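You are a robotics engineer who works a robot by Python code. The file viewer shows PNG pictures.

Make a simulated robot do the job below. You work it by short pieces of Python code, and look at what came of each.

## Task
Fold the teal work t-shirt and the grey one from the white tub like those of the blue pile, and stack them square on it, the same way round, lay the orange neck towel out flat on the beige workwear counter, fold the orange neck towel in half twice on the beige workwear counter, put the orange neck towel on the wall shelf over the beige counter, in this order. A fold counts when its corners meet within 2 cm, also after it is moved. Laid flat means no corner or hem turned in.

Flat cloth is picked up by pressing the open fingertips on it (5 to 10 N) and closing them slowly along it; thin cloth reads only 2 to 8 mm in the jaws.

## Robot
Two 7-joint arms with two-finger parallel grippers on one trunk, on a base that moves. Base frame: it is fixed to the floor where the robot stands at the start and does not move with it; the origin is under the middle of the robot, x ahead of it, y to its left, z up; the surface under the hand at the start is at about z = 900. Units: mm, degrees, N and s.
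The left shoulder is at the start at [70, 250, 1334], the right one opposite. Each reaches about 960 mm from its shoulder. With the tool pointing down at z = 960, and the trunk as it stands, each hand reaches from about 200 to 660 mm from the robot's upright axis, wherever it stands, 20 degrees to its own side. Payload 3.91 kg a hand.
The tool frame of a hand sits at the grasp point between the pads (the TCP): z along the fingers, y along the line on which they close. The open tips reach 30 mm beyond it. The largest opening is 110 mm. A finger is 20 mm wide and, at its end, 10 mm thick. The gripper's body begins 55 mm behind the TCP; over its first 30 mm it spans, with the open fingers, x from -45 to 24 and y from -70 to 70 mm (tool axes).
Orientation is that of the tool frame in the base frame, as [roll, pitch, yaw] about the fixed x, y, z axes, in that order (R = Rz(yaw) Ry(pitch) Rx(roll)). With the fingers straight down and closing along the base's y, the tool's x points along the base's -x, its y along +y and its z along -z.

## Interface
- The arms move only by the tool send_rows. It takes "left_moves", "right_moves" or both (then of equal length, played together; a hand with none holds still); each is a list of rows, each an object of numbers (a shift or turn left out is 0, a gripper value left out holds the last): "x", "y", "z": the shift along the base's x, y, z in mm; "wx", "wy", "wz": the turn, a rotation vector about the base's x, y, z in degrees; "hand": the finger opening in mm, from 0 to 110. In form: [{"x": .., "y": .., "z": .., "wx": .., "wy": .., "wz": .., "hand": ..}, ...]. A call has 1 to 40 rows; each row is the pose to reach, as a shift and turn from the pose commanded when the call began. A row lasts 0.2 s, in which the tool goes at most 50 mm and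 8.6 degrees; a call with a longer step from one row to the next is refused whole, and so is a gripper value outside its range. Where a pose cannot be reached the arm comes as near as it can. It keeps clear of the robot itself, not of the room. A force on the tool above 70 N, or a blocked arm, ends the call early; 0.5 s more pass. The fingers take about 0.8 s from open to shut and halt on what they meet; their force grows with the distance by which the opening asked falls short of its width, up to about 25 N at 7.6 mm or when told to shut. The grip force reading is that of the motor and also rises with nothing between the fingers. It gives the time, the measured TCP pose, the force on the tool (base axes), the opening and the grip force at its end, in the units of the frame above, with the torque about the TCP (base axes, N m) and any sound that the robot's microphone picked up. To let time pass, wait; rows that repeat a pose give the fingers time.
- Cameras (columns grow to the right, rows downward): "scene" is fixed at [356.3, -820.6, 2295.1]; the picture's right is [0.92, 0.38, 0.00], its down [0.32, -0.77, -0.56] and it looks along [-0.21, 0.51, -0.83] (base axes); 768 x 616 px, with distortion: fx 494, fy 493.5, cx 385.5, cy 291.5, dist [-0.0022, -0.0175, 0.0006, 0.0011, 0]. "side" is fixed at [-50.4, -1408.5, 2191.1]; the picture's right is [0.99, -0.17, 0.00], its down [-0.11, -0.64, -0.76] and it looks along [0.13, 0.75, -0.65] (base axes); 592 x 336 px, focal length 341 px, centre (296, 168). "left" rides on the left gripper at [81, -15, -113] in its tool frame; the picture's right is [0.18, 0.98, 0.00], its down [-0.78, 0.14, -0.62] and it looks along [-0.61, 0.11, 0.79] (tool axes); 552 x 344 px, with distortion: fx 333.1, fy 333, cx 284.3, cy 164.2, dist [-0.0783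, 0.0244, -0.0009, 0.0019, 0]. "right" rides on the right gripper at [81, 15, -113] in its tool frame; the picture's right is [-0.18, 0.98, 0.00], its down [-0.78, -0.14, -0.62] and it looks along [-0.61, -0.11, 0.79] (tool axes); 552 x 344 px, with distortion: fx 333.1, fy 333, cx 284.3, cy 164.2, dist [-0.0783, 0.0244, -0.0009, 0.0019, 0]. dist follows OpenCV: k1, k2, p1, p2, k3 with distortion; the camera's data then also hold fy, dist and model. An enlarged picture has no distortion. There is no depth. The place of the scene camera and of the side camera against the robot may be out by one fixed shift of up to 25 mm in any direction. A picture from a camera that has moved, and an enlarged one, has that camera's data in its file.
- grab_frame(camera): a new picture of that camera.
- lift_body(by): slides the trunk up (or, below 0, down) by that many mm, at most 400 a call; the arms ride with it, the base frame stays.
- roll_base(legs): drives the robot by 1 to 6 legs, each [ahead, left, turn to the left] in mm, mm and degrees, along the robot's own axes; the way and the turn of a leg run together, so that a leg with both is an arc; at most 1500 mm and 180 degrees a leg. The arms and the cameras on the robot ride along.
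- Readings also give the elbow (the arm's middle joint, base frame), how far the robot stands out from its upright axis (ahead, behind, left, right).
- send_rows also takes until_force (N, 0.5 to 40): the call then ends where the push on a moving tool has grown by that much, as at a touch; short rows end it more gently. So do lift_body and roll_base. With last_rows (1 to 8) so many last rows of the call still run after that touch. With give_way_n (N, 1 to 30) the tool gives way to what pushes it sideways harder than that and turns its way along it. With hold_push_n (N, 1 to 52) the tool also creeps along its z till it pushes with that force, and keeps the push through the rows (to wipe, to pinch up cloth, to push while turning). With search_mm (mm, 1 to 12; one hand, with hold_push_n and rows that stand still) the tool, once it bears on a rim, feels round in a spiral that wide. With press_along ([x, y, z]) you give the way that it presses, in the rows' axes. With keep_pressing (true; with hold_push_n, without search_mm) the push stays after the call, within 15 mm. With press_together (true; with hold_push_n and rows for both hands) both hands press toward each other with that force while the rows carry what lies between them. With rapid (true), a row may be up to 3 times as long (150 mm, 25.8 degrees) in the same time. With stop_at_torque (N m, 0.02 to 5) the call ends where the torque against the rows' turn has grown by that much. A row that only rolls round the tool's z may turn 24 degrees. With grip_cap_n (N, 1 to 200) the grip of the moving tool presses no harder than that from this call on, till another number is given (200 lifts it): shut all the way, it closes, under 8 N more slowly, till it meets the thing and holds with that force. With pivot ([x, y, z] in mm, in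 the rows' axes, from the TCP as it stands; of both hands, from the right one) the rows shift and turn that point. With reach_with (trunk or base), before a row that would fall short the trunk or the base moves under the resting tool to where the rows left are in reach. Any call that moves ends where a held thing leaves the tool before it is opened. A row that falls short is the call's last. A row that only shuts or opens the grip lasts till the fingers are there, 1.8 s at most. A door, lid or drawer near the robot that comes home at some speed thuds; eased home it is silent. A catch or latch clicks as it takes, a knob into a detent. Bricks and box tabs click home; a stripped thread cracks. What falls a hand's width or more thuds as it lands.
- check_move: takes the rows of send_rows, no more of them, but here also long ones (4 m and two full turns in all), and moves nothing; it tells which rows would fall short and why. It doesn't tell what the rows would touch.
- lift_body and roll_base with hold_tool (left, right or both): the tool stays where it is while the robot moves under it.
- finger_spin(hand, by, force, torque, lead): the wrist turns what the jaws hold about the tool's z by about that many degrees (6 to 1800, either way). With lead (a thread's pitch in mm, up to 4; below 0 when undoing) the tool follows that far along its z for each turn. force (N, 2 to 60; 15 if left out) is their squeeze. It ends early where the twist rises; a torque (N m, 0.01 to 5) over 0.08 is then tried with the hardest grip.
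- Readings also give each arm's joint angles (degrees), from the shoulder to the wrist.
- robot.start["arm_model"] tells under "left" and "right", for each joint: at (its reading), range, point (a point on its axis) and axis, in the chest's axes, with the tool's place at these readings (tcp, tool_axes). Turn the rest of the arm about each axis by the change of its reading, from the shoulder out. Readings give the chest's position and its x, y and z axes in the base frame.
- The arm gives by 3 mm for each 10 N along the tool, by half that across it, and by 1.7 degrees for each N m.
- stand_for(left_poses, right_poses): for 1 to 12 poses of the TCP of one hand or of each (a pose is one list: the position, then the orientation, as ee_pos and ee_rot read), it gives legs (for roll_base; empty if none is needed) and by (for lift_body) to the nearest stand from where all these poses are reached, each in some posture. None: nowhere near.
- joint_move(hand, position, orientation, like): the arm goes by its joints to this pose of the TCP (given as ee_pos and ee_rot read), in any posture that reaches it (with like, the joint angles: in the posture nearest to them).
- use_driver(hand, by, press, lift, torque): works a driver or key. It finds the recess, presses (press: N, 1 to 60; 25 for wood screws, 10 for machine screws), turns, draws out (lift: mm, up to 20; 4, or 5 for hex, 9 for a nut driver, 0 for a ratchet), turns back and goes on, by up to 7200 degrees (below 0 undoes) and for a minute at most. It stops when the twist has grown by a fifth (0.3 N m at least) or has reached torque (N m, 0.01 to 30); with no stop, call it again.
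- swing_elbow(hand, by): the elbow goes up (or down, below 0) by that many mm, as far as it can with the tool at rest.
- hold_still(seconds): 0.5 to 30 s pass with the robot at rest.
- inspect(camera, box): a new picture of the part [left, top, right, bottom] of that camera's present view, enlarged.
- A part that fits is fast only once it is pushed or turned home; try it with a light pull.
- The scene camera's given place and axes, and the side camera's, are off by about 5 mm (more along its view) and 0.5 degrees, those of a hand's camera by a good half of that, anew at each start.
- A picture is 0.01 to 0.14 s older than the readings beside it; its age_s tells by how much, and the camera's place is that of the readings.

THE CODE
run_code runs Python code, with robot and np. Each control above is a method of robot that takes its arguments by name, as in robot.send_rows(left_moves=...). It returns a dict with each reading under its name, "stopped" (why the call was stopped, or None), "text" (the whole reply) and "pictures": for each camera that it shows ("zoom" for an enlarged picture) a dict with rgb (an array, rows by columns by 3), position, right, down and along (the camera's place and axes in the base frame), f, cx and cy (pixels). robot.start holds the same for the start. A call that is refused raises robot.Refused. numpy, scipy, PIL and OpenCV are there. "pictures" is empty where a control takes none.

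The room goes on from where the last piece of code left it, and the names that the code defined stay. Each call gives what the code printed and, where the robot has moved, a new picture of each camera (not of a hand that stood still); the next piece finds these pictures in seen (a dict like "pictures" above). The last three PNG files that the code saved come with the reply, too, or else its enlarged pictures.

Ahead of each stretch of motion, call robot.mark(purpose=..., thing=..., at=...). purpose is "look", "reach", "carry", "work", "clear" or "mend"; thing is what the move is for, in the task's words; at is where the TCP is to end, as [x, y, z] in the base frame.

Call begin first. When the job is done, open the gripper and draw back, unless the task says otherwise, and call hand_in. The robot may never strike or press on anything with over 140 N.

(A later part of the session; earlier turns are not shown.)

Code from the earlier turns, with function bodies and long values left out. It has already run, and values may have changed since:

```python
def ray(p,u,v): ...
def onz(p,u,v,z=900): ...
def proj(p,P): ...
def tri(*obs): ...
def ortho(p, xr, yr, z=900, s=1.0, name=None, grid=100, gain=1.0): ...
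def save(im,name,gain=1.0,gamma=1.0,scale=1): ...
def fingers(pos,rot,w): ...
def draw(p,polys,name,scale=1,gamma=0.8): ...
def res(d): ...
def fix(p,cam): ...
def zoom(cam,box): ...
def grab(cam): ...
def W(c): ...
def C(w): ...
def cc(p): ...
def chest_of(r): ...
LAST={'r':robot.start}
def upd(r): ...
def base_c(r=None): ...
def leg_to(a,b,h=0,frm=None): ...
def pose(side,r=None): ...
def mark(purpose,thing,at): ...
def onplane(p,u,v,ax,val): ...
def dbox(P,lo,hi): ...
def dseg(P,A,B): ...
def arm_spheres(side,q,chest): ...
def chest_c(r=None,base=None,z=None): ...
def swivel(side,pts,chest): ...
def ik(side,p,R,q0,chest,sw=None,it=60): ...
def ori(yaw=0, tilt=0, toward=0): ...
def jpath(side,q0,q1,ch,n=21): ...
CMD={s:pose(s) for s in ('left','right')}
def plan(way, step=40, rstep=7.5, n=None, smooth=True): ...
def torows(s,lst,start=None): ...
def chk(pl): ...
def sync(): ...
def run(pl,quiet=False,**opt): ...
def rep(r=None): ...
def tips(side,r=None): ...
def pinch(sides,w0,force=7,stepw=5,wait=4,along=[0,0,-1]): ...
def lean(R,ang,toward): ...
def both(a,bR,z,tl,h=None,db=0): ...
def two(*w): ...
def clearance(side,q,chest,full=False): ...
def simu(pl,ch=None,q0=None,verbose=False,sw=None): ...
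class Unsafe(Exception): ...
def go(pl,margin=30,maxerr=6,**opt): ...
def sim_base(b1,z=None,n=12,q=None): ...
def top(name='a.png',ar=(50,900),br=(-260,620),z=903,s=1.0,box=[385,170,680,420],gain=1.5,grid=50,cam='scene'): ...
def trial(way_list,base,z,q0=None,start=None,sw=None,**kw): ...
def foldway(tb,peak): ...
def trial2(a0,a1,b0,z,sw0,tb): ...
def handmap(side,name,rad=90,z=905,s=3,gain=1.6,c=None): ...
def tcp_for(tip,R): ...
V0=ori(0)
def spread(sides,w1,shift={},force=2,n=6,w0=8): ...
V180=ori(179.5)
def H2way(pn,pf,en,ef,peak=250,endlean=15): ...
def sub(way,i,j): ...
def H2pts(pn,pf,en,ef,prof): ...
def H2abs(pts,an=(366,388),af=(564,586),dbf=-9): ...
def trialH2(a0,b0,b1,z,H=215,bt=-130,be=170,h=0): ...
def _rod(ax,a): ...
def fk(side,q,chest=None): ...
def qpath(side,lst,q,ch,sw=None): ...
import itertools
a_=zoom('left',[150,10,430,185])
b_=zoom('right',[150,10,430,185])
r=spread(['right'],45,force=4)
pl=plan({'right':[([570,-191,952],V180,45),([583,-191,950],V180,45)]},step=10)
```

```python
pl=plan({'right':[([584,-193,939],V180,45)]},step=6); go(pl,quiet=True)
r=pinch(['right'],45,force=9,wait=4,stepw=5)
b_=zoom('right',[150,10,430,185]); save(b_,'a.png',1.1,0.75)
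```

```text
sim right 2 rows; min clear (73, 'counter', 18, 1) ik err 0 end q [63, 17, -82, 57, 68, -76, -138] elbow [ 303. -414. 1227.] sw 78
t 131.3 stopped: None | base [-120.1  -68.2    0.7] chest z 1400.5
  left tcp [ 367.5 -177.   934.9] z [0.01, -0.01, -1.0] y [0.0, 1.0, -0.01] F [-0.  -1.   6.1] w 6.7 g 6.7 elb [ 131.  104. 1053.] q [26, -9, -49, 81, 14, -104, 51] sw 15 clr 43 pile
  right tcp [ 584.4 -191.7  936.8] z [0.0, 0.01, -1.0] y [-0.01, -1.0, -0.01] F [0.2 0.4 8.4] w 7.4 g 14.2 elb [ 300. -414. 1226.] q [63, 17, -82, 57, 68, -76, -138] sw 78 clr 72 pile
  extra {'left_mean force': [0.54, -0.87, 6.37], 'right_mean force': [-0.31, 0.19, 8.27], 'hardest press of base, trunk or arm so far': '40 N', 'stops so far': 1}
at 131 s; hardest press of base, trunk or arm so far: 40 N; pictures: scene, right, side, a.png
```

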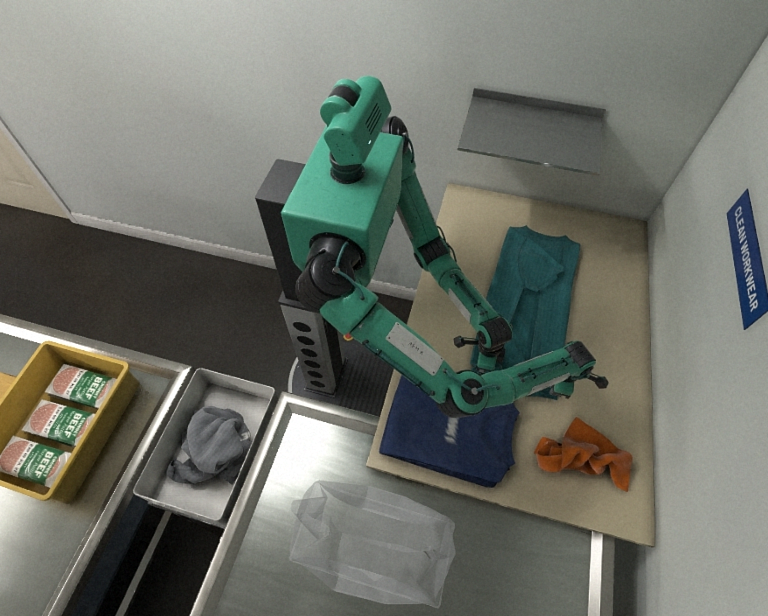

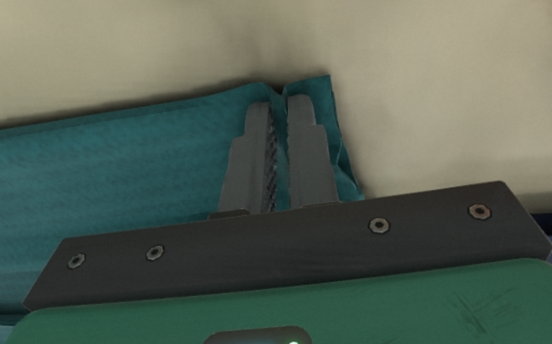

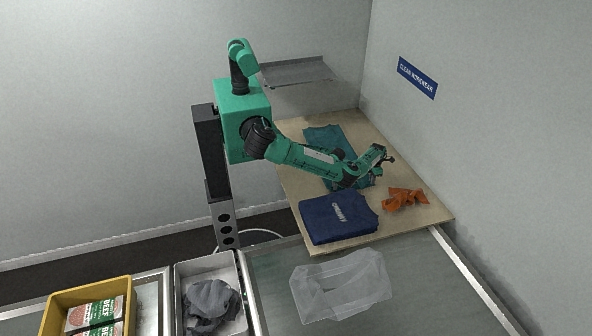

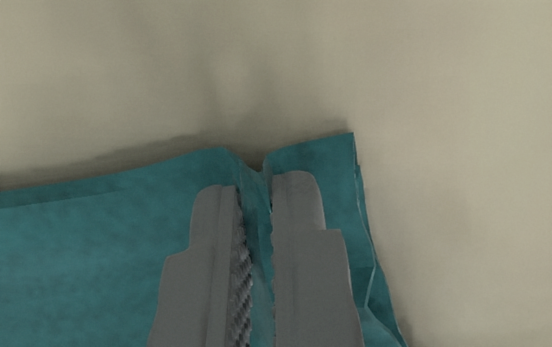

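```python
D_=CMD['right'][0]-CMD['left'][0]; D_[2]=0; print(D_)
def hem(a,b,h,tl,fw=None):
    RL_=lean(lean(V0,tl,90),15*min(1,h/120) if fw is None else fw,0); RR_=lean(V180,tl,90)
    t=np.array([a,b,906+h])
    return ((tcp_for(t,RL_),RL_,0),(tcp_for(t+D_+[0,0,1.5],RR_),RR_,0))
mark('work','teal work t-shirt',[385,160,950])
pl=plan(two(hem(367,-170,70,-5),hem(367,-150,150,-8),hem(368,-115,215,-10),hem(372,-60,220,-10)),step=28)
chk(pl); go(pl,maxerr=25); pz=top('c.png')
```

```text
[216.8 -14.7   0. ]
 check: every row is in reach
 sim left 11 rows; min clear (65, 'shelf', 4, 10) ik err 3 end q [41, 13, -49, 119, 39, -114, 66] elbow [ 217.  259. 1115.] sw 38
 sim right 11 rows; min clear (94, 'pile', 17, 0) ik err 0 end q [80, 4, -81, 57, 71, -100, -127] elbow [ 349. -319. 1337.] sw 78
t 134.7 stopped: None | base [-120.1  -68.2    0.7] chest z 1400.4
  left tcp [ 364.5  -53.9 1151.7] z [0.25, -0.17, -0.95] y [0.05, 0.99, -0.16] F [0.4 0.1 0. ] w 6.3 g 4.5 elb [ 232.  279. 1136.] q [45, 16, -54, 120, 43, -111, 71] sw 44 clr 45 shelf
  right tcp [ 588.3  -68.7 1153.2] z [-0.0, -0.18, -0.98] y [-0.01, -0.98, 0.18] F [-0.6 -0.3  0.3] w 7.0 g 13.5 elb [ 349. -323. 1336.] q [80, 4, -81, 58, 71, -100, -126] sw 78 clr 167 fwall
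  extra {'hardest press of base, trunk or arm so far': '40 N', 'stops so far': 1}
at 135 s; hardest press of base, trunk or arm so far: 40 N; pictures: scene, right, left, side, c.png
```

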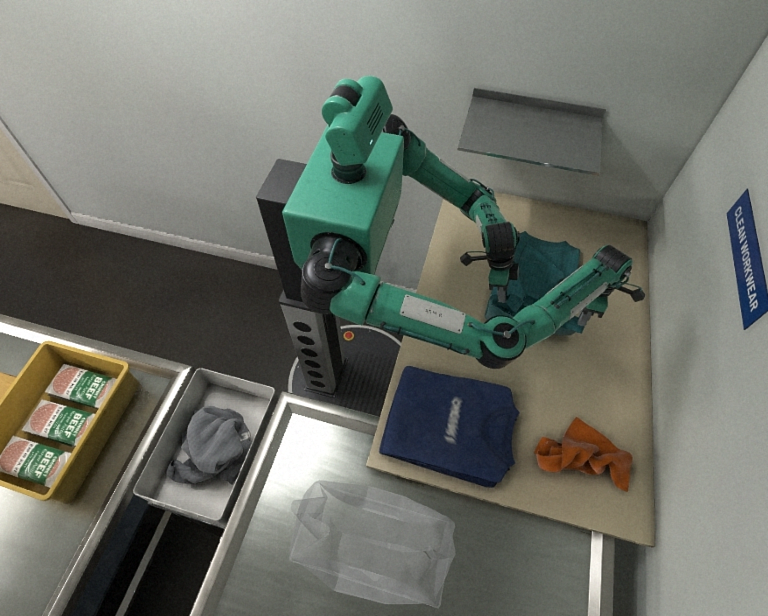

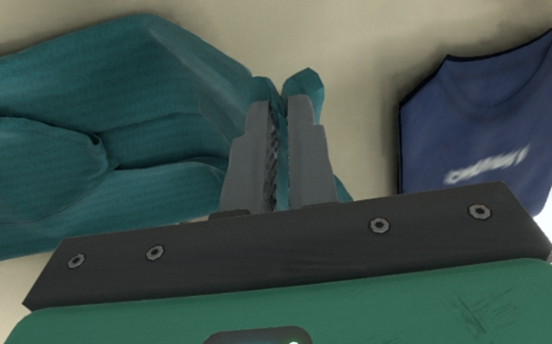

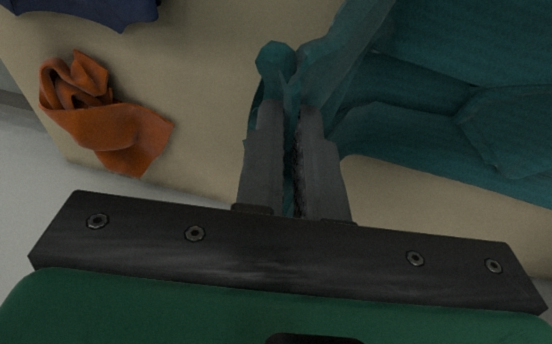

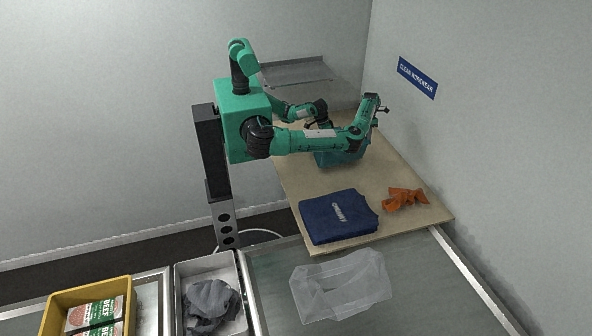

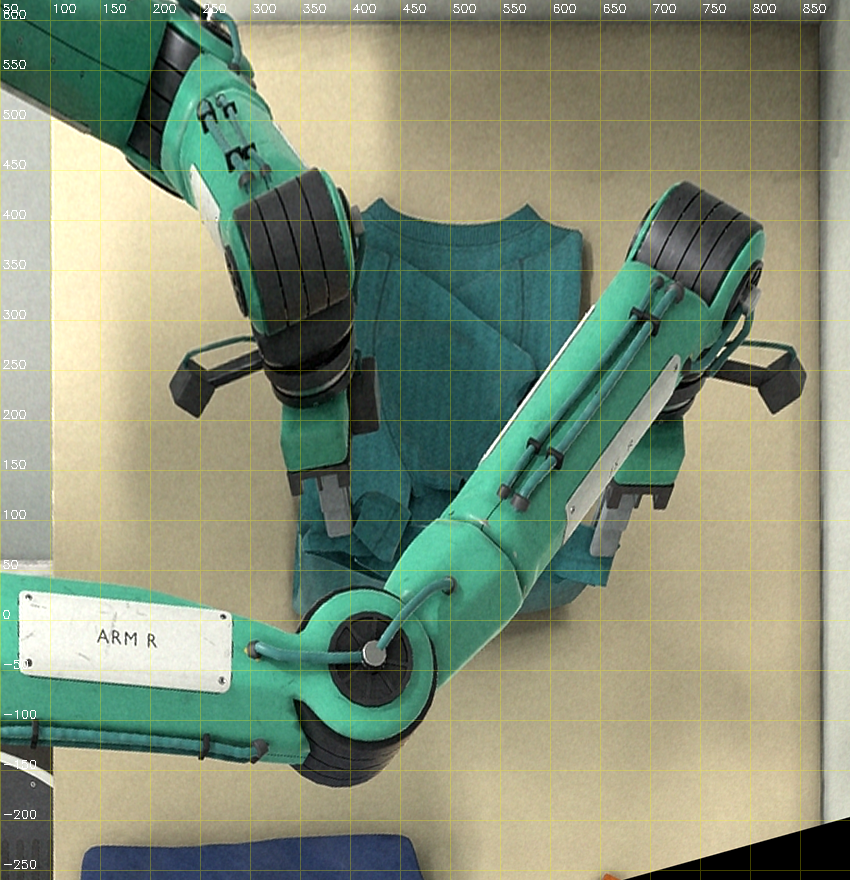

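```python
def hold_sim(base1,z1=None,q=None,n=6,P=None):
    b0=base_c(); z0=LAST['r']['chest position'][2]; z1=z1 or z0; out={}; mc=(1e9,); me=0
    for s in CMD:
        qq=np.array((q or {}).get(s,LAST['r'][s+'_joint angles'])); p,R=(P or CMD)[s][:2]
        for t in np.linspace(0,1,n)[1:]:
            chx=chest_c(base=b0+(np.array(base1)-b0)*t,z=z0+(z1-z0)*t); qq,e1,e2=ik(s,p,R,qq,chx,it=20); c=clearance(s,qq,chx); me=max(me,e1+3*e2)
            if c[0]<mc[0]: mc=(round(c[0]),s,c[1],c[2])
        out[s]=qq
    return out,mc,round(me)
path=two(hem(372,-20,215,-8),hem(378,40,200,-5),hem(383,110,175,0),hem(388,180,140,5),hem(392,240,95,10),hem(395,290,50,10),hem(397,320,18,10))
out=[]
for a0,b0,h in itertools.product((-140,-100,-60),(-70,-20,30),(16,22,28,34)):
    q,mc,me=hold_sim([a0,b0,h]); chx=chest_c(base=[a0,b0,h])
    qr,cr,er=qpath('right',path['right'],q['right'],chx); ql,cl,el=qpath('left',path['left'],q['left'],chx)
    out.append((min(mc[0],cl[0],cr[0]),max(me,er,el),(a0,b0,h),mc,cl,cr,q['left'].round().astype(int).tolist(),qr.round().astype(int).tolist(),ql.round().astype(int).tolist()))
out.sort(key=lambda x:-x[0]+2*x[1])
for o in out[:8]: print(o)
```

```text
(26, 0, (-100, -70, 34), (44, 'left', 'shelf', 5), (26, 'shelf', 10, 3), (81, 'counter', 17, 6), [52, -13, -70, 97, 44, -102, 55], [68, -2, -72, 16, 73, -66, -129], [54, 13, -73, 75, 44, -89, 24])
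(26, 0, (-60, -70, 28), (44, 'left', 'shelf', 5), (26, 'shelf', 10, 3), (81, 'counter', 17, 6), [49, -7, -69, 108, 43, -107, 62], [67, -9, -74, 17, 70, -66, -126], [49, 25, -70, 89, 44, -92, 30])
(26, 0, (-60, -70, 34), (44, 'left', 'shelf', 5), (26, 'shelf', 10, 3), (81, 'counter', 17, 6), [50, -11, -71, 104, 43, -105, 59], [64, 6, -74, 38, 69, -68, -115], [51, 18, -74, 84, 44, -91, 27])
(24, 0, (-60, -20, 34), (38, 'left', 'shelf', 5), (24, 'shelf', 10, 3), (81, 'counter', 17, 6), [50, -17, -74, 100, 42, -105, 62], [62, 15, -75, 52, 68, -69, -110], [51, 15, -76, 85, 43, -92, 32])
(22, 0, (-100, -20, 28), (38, 'left', 'shelf', 5), (22, 'shelf', 10, 3), (81, 'counter', 17, 6), [51, -14, -70, 97, 42, -103, 61], [66, -2, -74, 24, 72, -67, -128], [51, 17, -73, 82, 43, -92, 32])
(21, 0, (-100, -20, 34), (40, 'left', 'shelf', 5), (21, 'shelf', 10, 3), (81, 'counter', 17, 6), [52, -19, -73, 92, 42, -101, 58], [64, 12, -74, 41, 71, -68, -119], [53, 10, -76, 76, 43, -91, 29])
(20, 0, (-60, -20, 28), (35, 'left', 'shelf', 5), (20, 'shelf', 5, 1), (81, 'counter', 17, 6), [49, -13, -72, 104, 41, -107, 65], [64, 5, -76, 42, 68, -69, -116], [49, 22, -73, 91, 43, -93, 35])
(19, 0, (-140, -20, 34), (41, 'left', 'shelf', 5), (19, 'shelf', 10, 3), (81, 'counter', 17, 6), [54, -22, -71, 84, 43, -98, 54], [67, 4, -72, 21, 74, -67, -132], [55, 4, -75, 66, 44, -88, 25])
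at 135 s; hardest press of base, trunk or arm so far: 40 N; pictures: none, as the robot has not moved
```

```python
mark('work','teal work t-shirt',[397,315,950])
r=upd(robot.roll_base(legs=[leg_to(-75,-68,32)],hold_tool='both')); sync(); rep(r)
pl=plan(two(hem(378,30,195,-5),hem(383,110,155,0)),step=28); simu(pl)
```

```text
t 140.1 stopped: None | base [-72.4 -66.8  32.6] chest z 1400.3
  left tcp [ 364.3  -51.  1151.4] z [0.25, -0.17, -0.95] y [0.04, 0.99, -0.16] F [0. 0. 0.] w 6.3 g 4.8 elb [ 156.  265. 1155.] q [50, -10, -70, 104, 43, -105, 60] sw 43 clr 62 shelf
  right tcp [ 588.1  -65.5 1152.7] z [-0.0, -0.18, -0.98] y [-0.0, -0.98, 0.18] F [-0.3 -0.2  0. ] w 7.0 g 13.4 elb [ 484. -389. 1329.] q [71, 56, -74, 103, 77, -103, -103] sw 82 clr 167 fwall
  extra {'hardest press of base, trunk or arm so far': '40 N', 'stops so far': 1}
 sim left 7 rows; min clear (42, 'shelf', 9, 6) ik err 0 end q [51, 8, -70, 106, 42, -101, 49] elbow [  98.  376. 1153.] sw 51
 sim right 7 rows; min clear (152, 'fwall', 19, 6) ik err 0 end q [69, 36, -74, 84, 73, -91, -102] elbow [ 503. -262. 1283.] sw 77
at 140 s; hardest press of base, trunk or arm so far: 40 N; pictures: scene, right, side
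```

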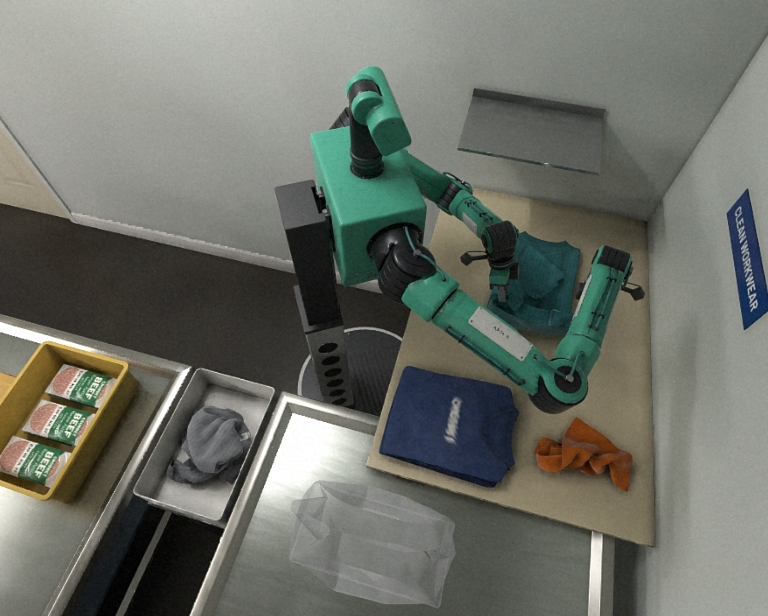

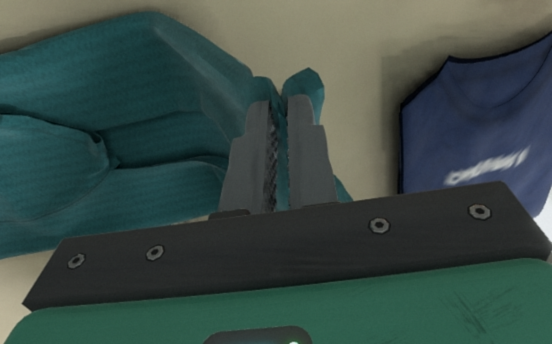

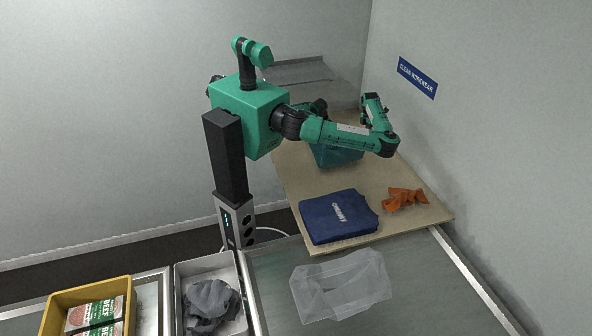

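```python
pl=plan(two(hem(378,30,195,-5),hem(383,110,155,0)),step=28); go(pl,quiet=True)
r=upd(robot.swing_elbow(hand='left',by=-65)); sync(); rep(r)
pl=plan(two(hem(388,190,118,5),hem(392,250,78,10),hem(394,285,48,10)),step=25); go(pl); pz=top('c.png')
```

```text
sim left 7 rows; min clear (42, 'shelf', 9, 6) ik err 0 end q [51, 8, -70, 106, 42, -101, 49] elbow [  98.  376. 1153.] sw 51
 sim right 7 rows; min clear (152, 'fwall', 19, 6) ik err 0 end q [69, 36, -74, 84, 73, -91, -102] elbow [ 503. -262. 1283.] sw 77
t 143.9 stopped: None | base [-72.5 -66.7  32.6] chest z 1400.2
  left tcp [ 374.8  111.6 1090. ] z [0.25, -0.0, -0.97] y [-0.0, 1.0, -0.01] F [ 0.1 -0.3  0.1] w 6.3 g 4.4 elb [  82.  346. 1119.] q [44, 5, -63, 107, 35, -107, 43] sw 42 clr 72 shelf
  right tcp [ 599.6   94.7 1092.1] z [0.0, -0.01, -1.0] y [-0.01, -1.0, 0.01] F [-0.1 -0.3 -0.3] w 7.0 g 13.2 elb [ 500. -264. 1283.] q [68, 36, -74, 85, 72, -92, -101] sw 76 clr 156 fwall
  extra {'hardest press of base, trunk or arm so far': '40 N', 'stops so far': 1}
 sim left 9 rows; min clear (58, 'shelf', 11, 4) ik err 0 end q [45, 16, -64, 90, 35, -97, 28] elbow [  41.  412. 1133.] sw 52
 sim right 9 rows; min clear (87, 'shelf', 14, 8) ik err 0 end q [65, 11, -74, 48, 69, -72, -113] elbow [ 456.  -98. 1237.] sw 70
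t 147.2 stopped: None | base [-72.5 -66.7  32.6] chest z 1399.9
  left tcp [390.2 279.7 983.1] z [0.11, 0.18, -0.98] y [-0.02, 0.98, 0.18] F [0.5 0.3 0.3] w 6.3 g 4.3 elb [  37.  411. 1130.] q [45, 16, -64, 92, 34, -98, 28] sw 52 clr 71 shelf
  right tcp [610.6 266.8 985.9] z [-0.0, 0.18, -0.98] y [-0.01, -0.98, -0.18] F [-0.4 -0.5  0.3] w 7.0 g 12.8 elb [ 457. -103. 1238.] q [65, 12, -74, 50, 68, -72, -112] sw 70 clr 84 shelf
  extra {'hardest press of base, trunk or arm so far': '40 N', 'stops so far': 1}
at 147 s; hardest press of base, trunk or arm so far: 40 N; pictures: scene, right, left, side, c.png
```

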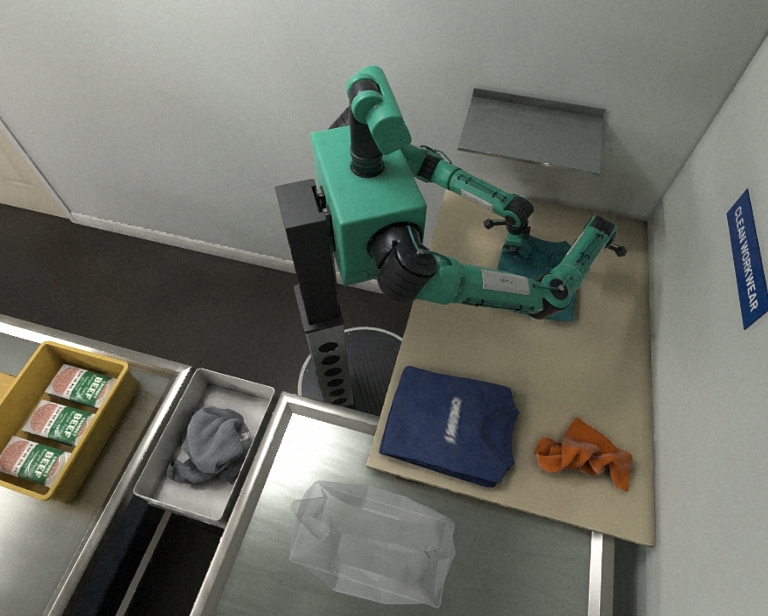

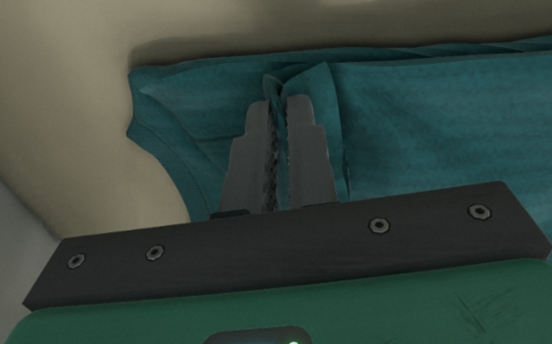

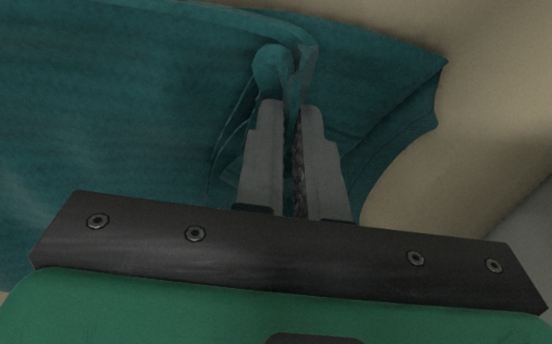

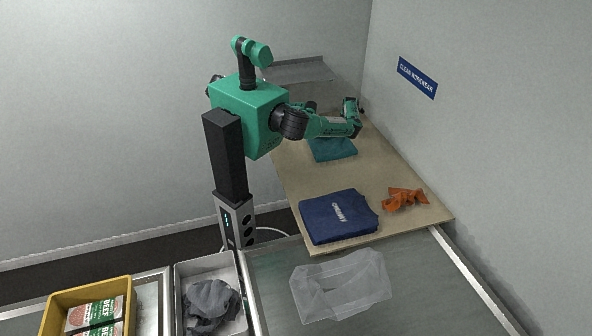

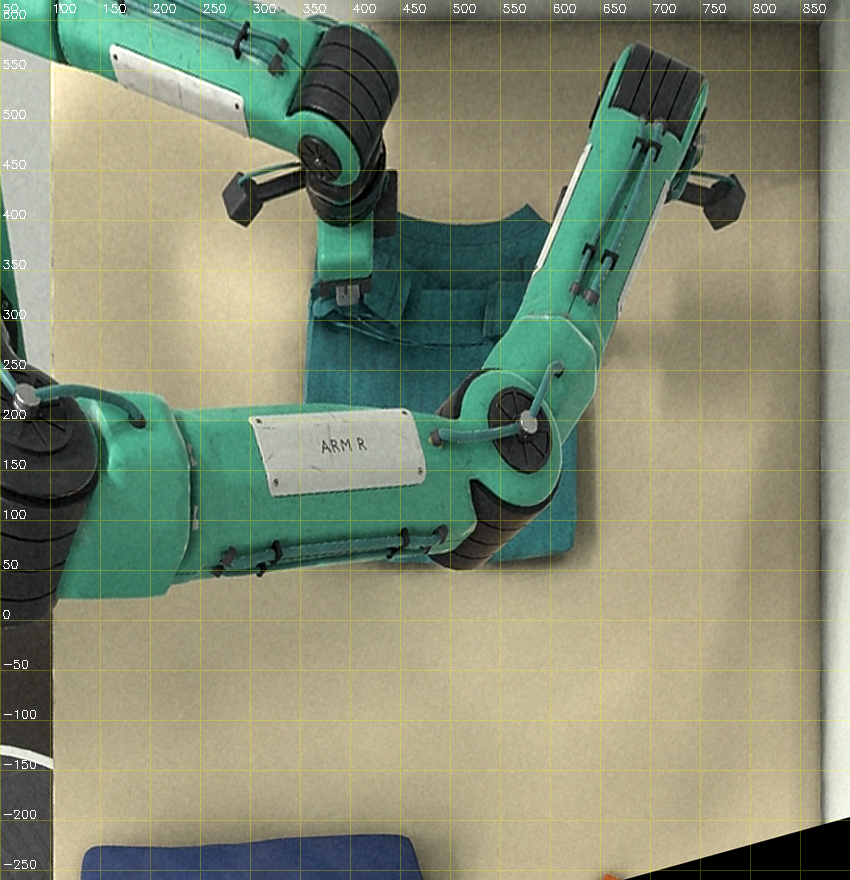

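```python
sd=zoom('side',[298,125,368,170]); save(sd,'a.png',1.3,0.8,1.5)
hl=handmap('left','b.png',z=910,gain=1.7,c=[420,300],rad=130,s=2.2);hr=handmap('right','c.png',z=910,gain=1.4,c=[580,280],rad=150,s=2.2)
```

```text
left tips [393.5 285.1 953.8]
right tips [610.5 272.  956.4]
at 147 s; hardest press of base, trunk or arm so far: 40 N; pictures: a.png, b.png, c.png
```

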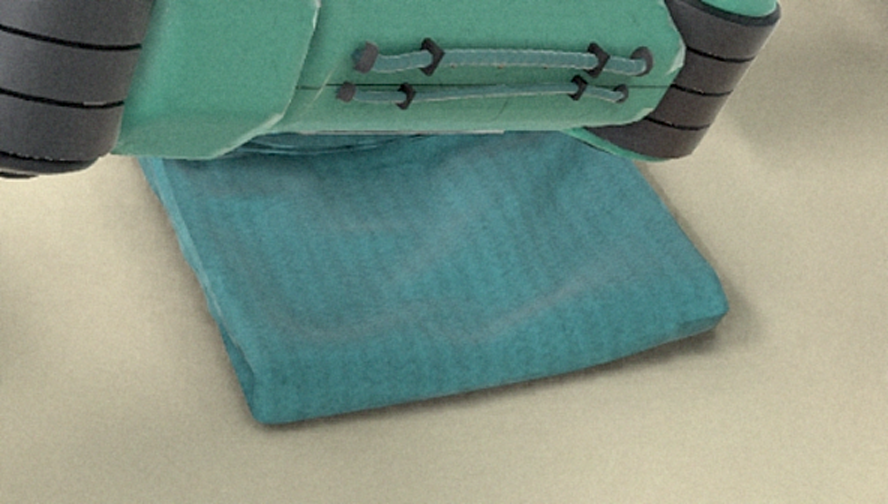

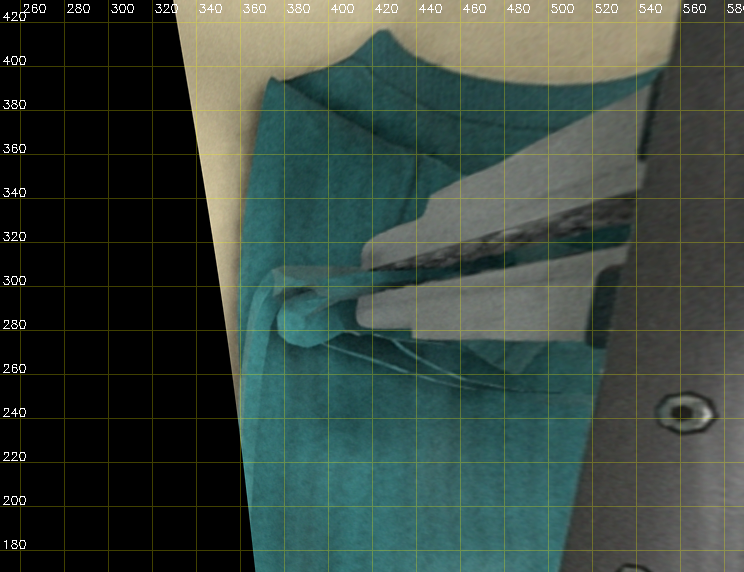

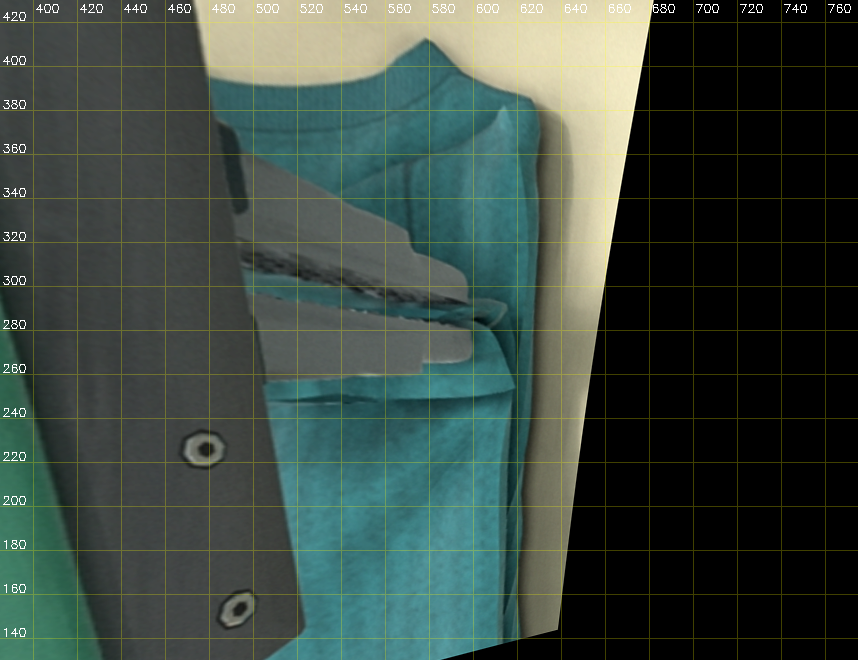

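```python
for z in (908,915,922):
    print(z,onz(cc(sd),256/1.5,418/1.5,z),onz(cc(sd),727/1.5,315/1.5,z))
sc=zoom('scene',[540,295,590,335]); save(sc,'a.png',1.3,0.8)
```

```text
908 [347.3  58.6 908. ] [626.2  68.3 908. ]
915 [344.2  50.6 915. ] [621.6  60.3 915. ]
922 [341.2  42.6 922. ] [617.   52.2 922. ]
at 147 s; hardest press of base, trunk or arm so far: 40 N; pictures: a.png
```

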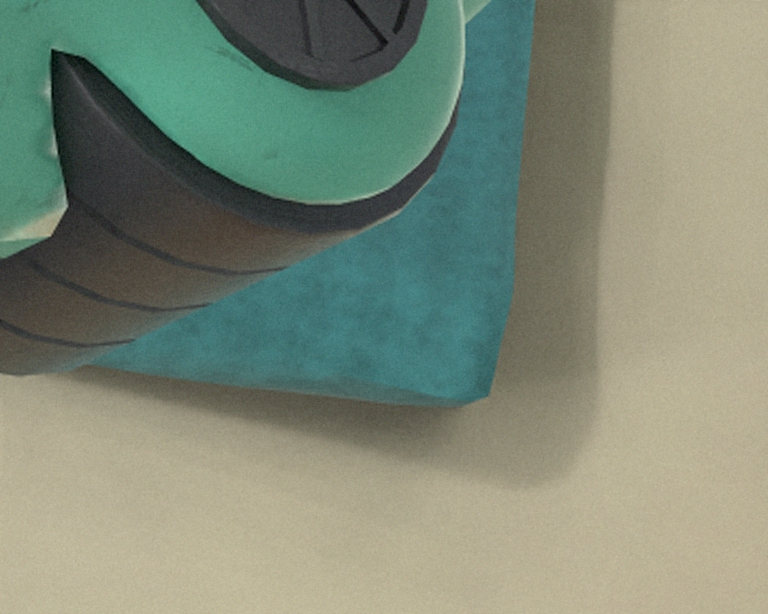

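```python
def hem2(a,b,h,tl,w,db=3):
    l,r_=hem(a,b,h,tl,fw=0); return ((l[0],l[1],w),(r_[0]+[0,db,0],r_[1],w))
pl=plan(two(hem2(395,305,32,0,0),hem2(396,316,24,-8,0)),step=12,rstep=5); go(pl,quiet=True)
mark('clear','teal work t-shirt',[397,375,990])
pl=plan(two(hem2(396,324,25,-8,26),hem2(397,345,27,-4,36),hem2(398,372,32,4,36),hem2(398,378,58,12,36)),step=11,rstep=5); go(pl)
pz=top('c.png')
```

```text
sim left 5 rows; min clear (56, 'shelf', 14, 2) ik err 0 end q [44, 17, -55, 79, 52, -93, 14] elbow [  33.  418. 1131.] sw 49
 sim right 5 rows; min clear (61, 'shelf', 14, 4) ik err 27 end q [70, -15, -80, 3, 68, -77, -127] elbow [ 360.   55. 1275.] sw -105
Traceback (most recent call last):
  File "code65", line 4, in <module>
    pl=plan(two(hem2(395,305,32,0,0),hem2(396,316,24,-8,0)),step=12,rstep=5); go(pl,quiet=True)
                                                                              ~~^^^^^^^^^^^^^^^
  File "code24", line 25, in go
    if o['clear']<margin or o['err']>maxerr: raise Unsafe('not run: clearance %s, ik error %s'%(o['clear'],o['err']))
                                             ^^^^^^^^^^^^^^^^^^^^^^^^^^^^^^^^^^^^^^^^^^^^^^^^^^^^^^^^^^^^^^^^^^^^^^^^
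Unsafe: not run: clearance 56, ik error 27.390850194064555
at 147 s; hardest press of base, trunk or arm so far: 40 N; pictures: none, as the robot has not moved
```

```python
def hem2(a,b,h,tl,tr,w,db=3):
    l=hem(a,b,h,tl,fw=0)[0]; r_=hem(a,b,h,tr,fw=0)[1]; return ((l[0],l[1],w),(r_[0]+[0,db,0],r_[1],w))
mark('work','teal work t-shirt',[396,316,960])
pl=plan(two(hem2(395,305,33,3,10,0),hem2(396,317,25,-5,11,0)),step=12,rstep=5); go(pl,quiet=True)
mark('clear','teal work t-shirt',[397,375,990])
pl=plan(two(hem2(396,325,26,-5,13,26),hem2(397,345,29,0,18,36),hem2(398,372,34,6,25,36),hem2(398,376,58,12,28,36)),step=11,rstep=5); go(pl)
pz=top('c.png')
```

```text
sim left 4 rows; min clear (57, 'shelf', 14, 2) ik err 0 end q [45, 17, -57, 80, 50, -94, 15] elbow [  35.  418. 1132.] sw 50
 sim right 4 rows; min clear (84, 'shelf', 14, 1) ik err 0 end q [65, 3, -74, 34, 69, -68, -119] elbow [ 431.  -47. 1237.] sw 69
 sim left 7 rows; min clear (32, 'shelf', 14, 6) ik err 0 end q [50, 19, -62, 82, 39, -99, 18] elbow [  44.  439. 1159.] sw 56
 sim right 7 rows; min clear (79, 'shelf', 14, 6) ik err 0 end q [64, 4, -67, 36, 73, -56, -123] elbow [ 430.  -53. 1230.] sw 62
t 151.6 stopped: None | base [-72.5 -66.7  32.6] chest z 1399.7
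  left tcp [398.7 370.1 992.7] z [0.0, 0.21, -0.98] y [-0.0, 0.98, 0.21] F [ 0.3 -0.   0.3] w 36.3 g 0.1 elb [  42.  440. 1161.] q [50, 20, -62, 83, 40, -99, 19] sw 57 clr 31 shelf
  right tcp [613.9 349.6 991.3] z [-0.0, 0.47, -0.88] y [-0.01, -0.88, -0.47] F [ 0.2 -0.3  0.6] w 35.9 g 0.1 elb [ 431.  -61. 1227.] q [63, 5, -66, 39, 72, -57, -122] sw 61 clr 78 shelf
  extra {'hardest press of base, trunk or arm so far': '40 N', 'stops so far': 1}
at 152 s; hardest press of base, trunk or arm so far: 40 N; pictures: scene, right, left, side, c.png
```

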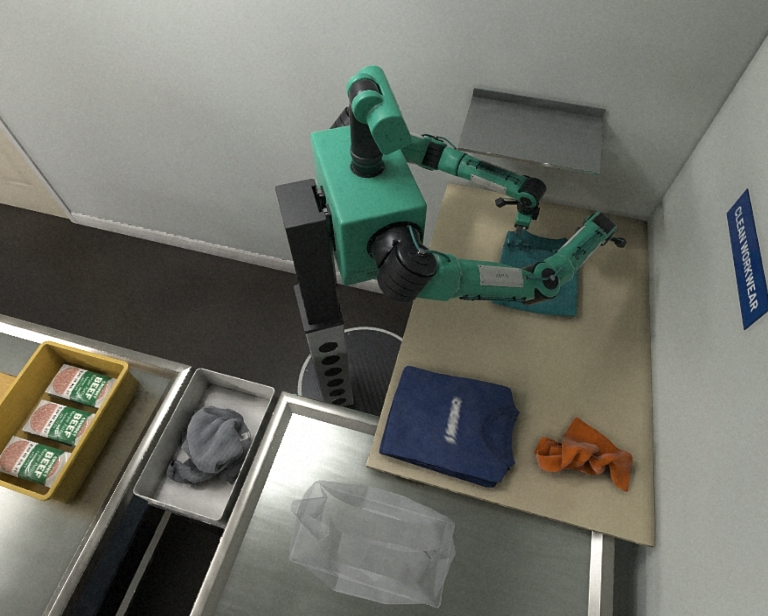

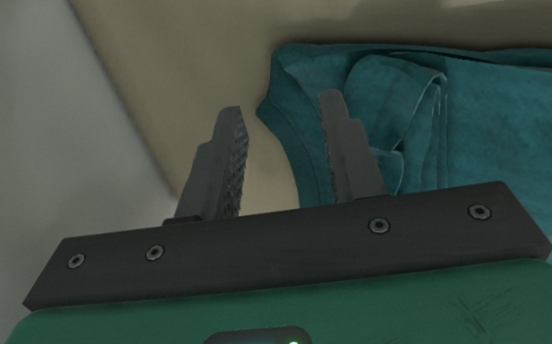

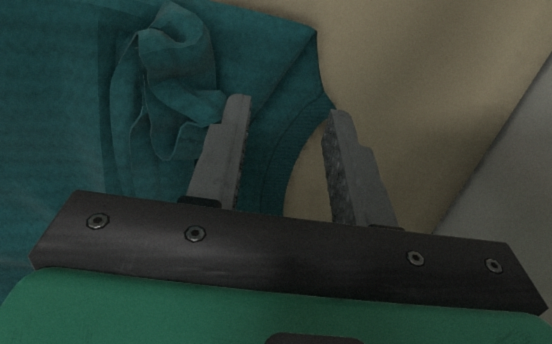

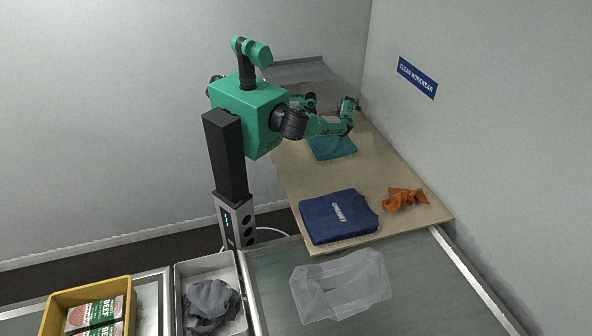

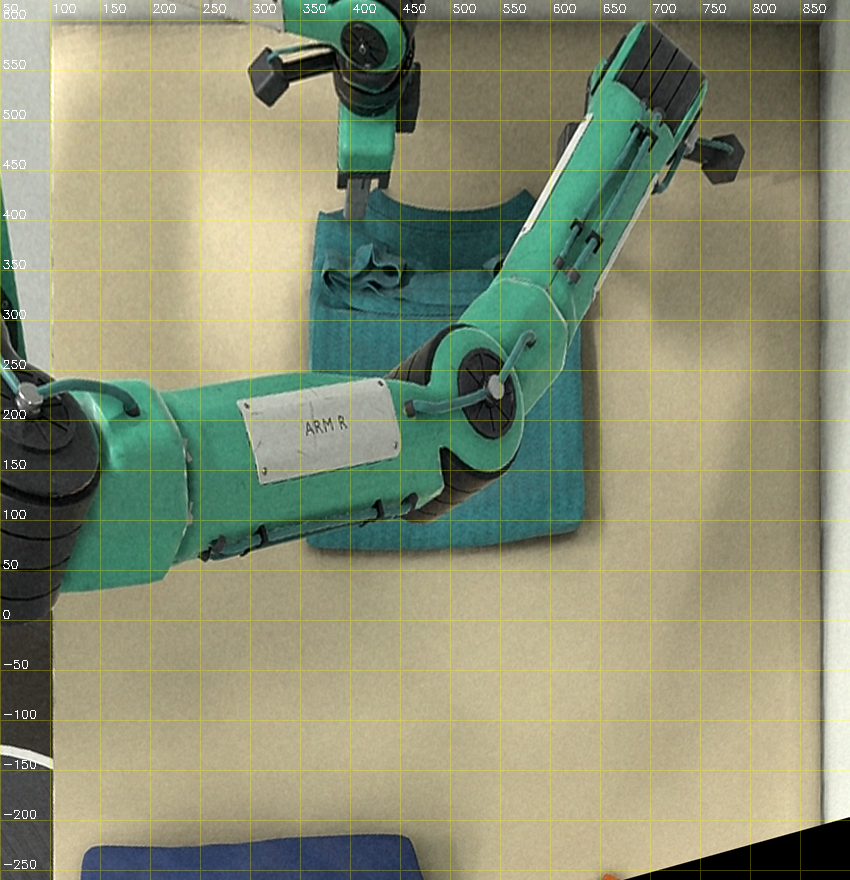

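```python
a_=zoom('scene',[495,232,555,280]); save(a_,'a.png',1.4,0.75)
b_=zoom('left',[60,0,360,215]); save(b_,'b.png',1.6,0.7,1.4)
c_=zoom('right',[250,20,520,200]); save(c_,'c.png',1.4,0.75,1.4)
```

```text
at 152 s; hardest press of base, trunk or arm so far: 40 N; pictures: a.png, b.png, c.png
```

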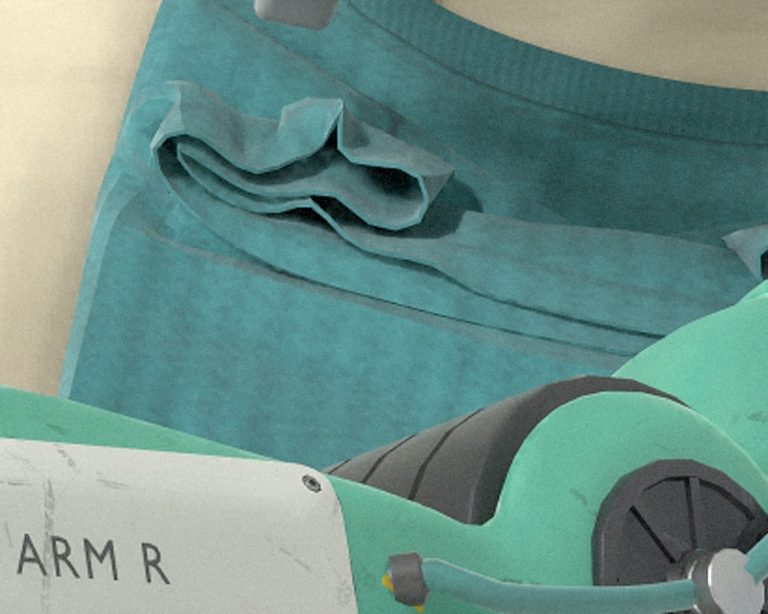

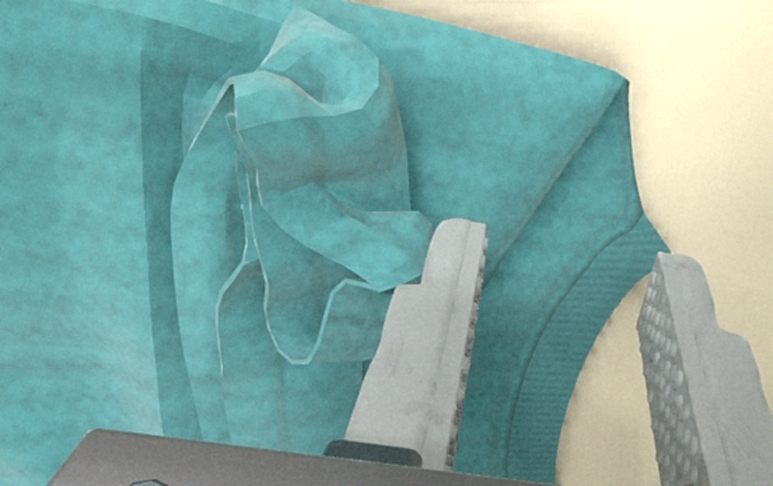

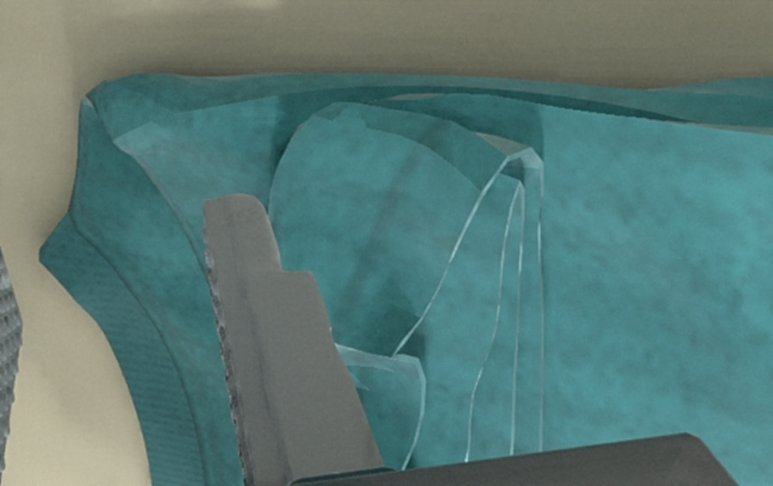

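```python
print(sim_base([-95,-70,-5],n=20))
E14=ori(0,14,90)
wP={'left':[([590,110,1000],ori(0,8,90),40),(tcp_for([600,78,945],E14),E14,40)],'right':[([480,-190,1020],ori(85,5,90),40),(tcp_for([382,76,945],E14),E14,40)]}
q=trial([wP],[-95,-70,-5],1400)
```

```text
sim base {'left': (-7, 'shelf', 5, np.float64(0.58)), 'right': (75, 'shelf', 14, np.float64(0.0))}
-6.913627363401417
 sim left 20 rows; min clear (20, 'shelf', 5, 6) ik err 0 end q [51, 18, -55, 66, 38, -100, 40] elbow [ 310.  255. 1166.] sw 53
 sim right 20 rows; min clear (97, 'counter', 18, 19) ik err 0 end q [38, -5, -64, 83, 39, -91, 63] elbow [ 204. -295. 1091.] sw 34
at 152 s; hardest press of base, trunk or arm so far: 40 N; pictures: none, as the robot has not moved
```

```python
p,R=pose('left')
for sw in (35,25,15):
    ql,e1,e2=ik('left',p,R,LAST['r']['left_joint angles'],chest_c(),sw); print(sw,ql.round(),e1,fk('left',ql,chest_c())[2][3])
    sim_base([-110,-75,-5],n=20,q={'left':ql}); q=trial([wP],[-110,-75,-5],1400,q0={'left':ql})
```

```text
35 [  39.   11.  -43.   82.   21. -106.    5.] 0.029368498899102032 [  38.8  374.6 1100.9]
 sim base {'left': (31, 'shelf', 14, np.float64(0.0)), 'right': (75, 'shelf', 14, np.float64(0.0))}
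 sim left 20 rows; min clear (75, 'shelf', 4, 5) ik err 0 end q [44, 9, -33, 62, 16, -104, 26] elbow [ 272.  194. 1127.] sw 30
 sim right 20 rows; min clear (97, 'counter', 18, 19) ik err 0 end q [39, -6, -64, 80, 39, -90, 62] elbow [ 197. -293. 1098.] sw 35
25 [  35.    6.  -34.   82.   12. -108.   -1.] 0.004809150013356953 [  40.8  338.  1081.6]
 sim base {'left': (31, 'shelf', 14, np.float64(0.0)), 'right': (75, 'shelf', 14, np.float64(0.0))}
 sim left 20 rows; min clear (96, 'shelf', 4, 5) ik err 0 end q [42, 4, -23, 62, 5, -105, 21] elbow [ 260.  166. 1114.] sw 20
 sim right 20 rows; min clear (97, 'counter', 18, 19) ik err 0 end q [39, -6, -64, 80, 39, -90, 62] elbow [ 197. -293. 1098.] sw 35
15 [  32.    1.  -27.   82.    2. -109.   -8.] 0.001018064362572401 [  45.9  299.  1068.4]
 sim base {'left': (31, 'shelf', 14, np.float64(0.0)), 'right': (75, 'shelf', 14, np.float64(0.0))}
 sim left 20 rows; min clear (97, 'counter', 18, 19) ik err 0 end q [40, -1, -14, 62, -5, -105, 15] elbow [ 250.  136. 1106.] sw 9
 sim right 20 rows; min clear (97, 'counter', 18, 19) ik err 0 end q [39, -6, -64, 80, 39, -90, 62] elbow [ 197. -293. 1098.] sw 35
at 152 s; hardest press of base, trunk or arm so far: 40 N; pictures: none, as the robot has not moved
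```

```python
def armarm(ql,qr,ch):
    A=arm_spheres('left',ql,ch)[0];B=arm_spheres('right',qr,ch)[0]
    d=np.linalg.norm(A[:,None,:3]-B[None,:,:3],axis=-1)-A[:,None,3]-B[None,:,3]; i=np.unravel_index(d.argmin(),d.shape); return round(d.min()),int(i[0]),int(i[1])
def simu(pl,ch=None,q0=None,verbose=False,sw=None):
    ch=ch or chest_c(); outq={}; mc=1e9; ME=0; QS={}
    N=len(next(iter(pl.values())))
    for s in ('left','right'):
        q=np.array((q0 or {}).get(s,LAST['r'][s+'_joint angles']),float); worst=(1e9,); me=0; QS[s]=[]
        if s not in pl: QS[s]=[q]*N; continue
        for i,(p,R,h) in enumerate(pl[s]):
            q,e1,e2=ik(s,p,R,q,ch,None if sw is None else sw.get(s),it=30); c=clearance(s,q,ch); me=max(me,e1+3*e2); QS[s].append(q)
            if c[0]<worst[0]: worst=(round(c[0]),c[1],c[2],i)
            if verbose: pts=fk(s,q,ch)[2]; print(i,p.round(),q.round(),pts[3].round(),round(swivel(s,pts,ch)),round(c[0]),c[1],round(e1))
        pts=fk(s,q,ch)[2]; print(' sim',s,N,'rows; clear',worst,'err',round(me),'q',q.round().astype(int).tolist(),'elb',pts[3].round(),'sw',round(swivel(s,pts,ch))); outq[s]=q
        mc=min(mc,worst[0]); ME=max(ME,me)
    aa=min(armarm(a_,b_,ch)+(i,) for i,(a_,b_) in enumerate(zip(QS['left'],QS['right'])))
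    if aa[0]<60: print(' arm-arm',aa)
    outq['clear']=min(mc,aa[0]+15); outq['err']=ME
    return outq
mark('reach','teal work t-shirt',[600,72,940])
r=upd(robot.swing_elbow(hand='left',by=-48)); sync()
assert sim_base([-110,-75,-5],n=20)>28
r=upd(robot.roll_base(legs=[leg_to(-110,-75,-5)])); sync(); rep(r)
pl=plan(wP,rstep=8.2); simu(pl); chk(pl); pz=top('c.png')
```

```text
sim base {'left': (29, 'shelf', 14, np.float64(0.0)), 'right': (75, 'shelf', 14, np.float64(0.0))}
t 155.2 stopped: None | base [-114.9  -73.1   -5.2] chest z 1400.4
  left tcp [529.8 -18.1 993.3] z [0.13, 0.16, -0.98] y [0.6, 0.78, 0.21] F [0.  0.2 0.1] w 36.3 g 0.1 elb [ 256.  221. 1114.] q [41, 14, -48, 83, 26, -105, 9] sw 40 clr 85 shelf
  right tcp [ 689.  -165.7  991.4] z [0.29, 0.37, -0.88] y [-0.55, -0.69, -0.47] F [0.  0.1 0.4] w 35.9 g 0.0 elb [ 293. -378. 1228.] q [63, 4, -66, 38, 72, -57, -122] sw 61 clr 101 counter
  extra {'hardest press of base, trunk or arm so far': '40 N', 'stops so far': 1}
 sim left 18 rows; clear (65, 'shelf', 4, 5) err 0 q [45, 12, -38, 63, 21, -103, 30] elb [ 280.  210. 1135.] sw 36
 sim right 18 rows; clear (97, 'counter', 18, 17) err 0 q [39, -6, -64, 80, 39, -90, 62] elb [ 197. -293. 1098.] sw 35
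 arm-arm (17, 10, 14, 17)
 check: every row is in reach
at 155 s; hardest press of base, trunk or arm so far: 40 N; pictures: scene, right, left, side, c.png
```

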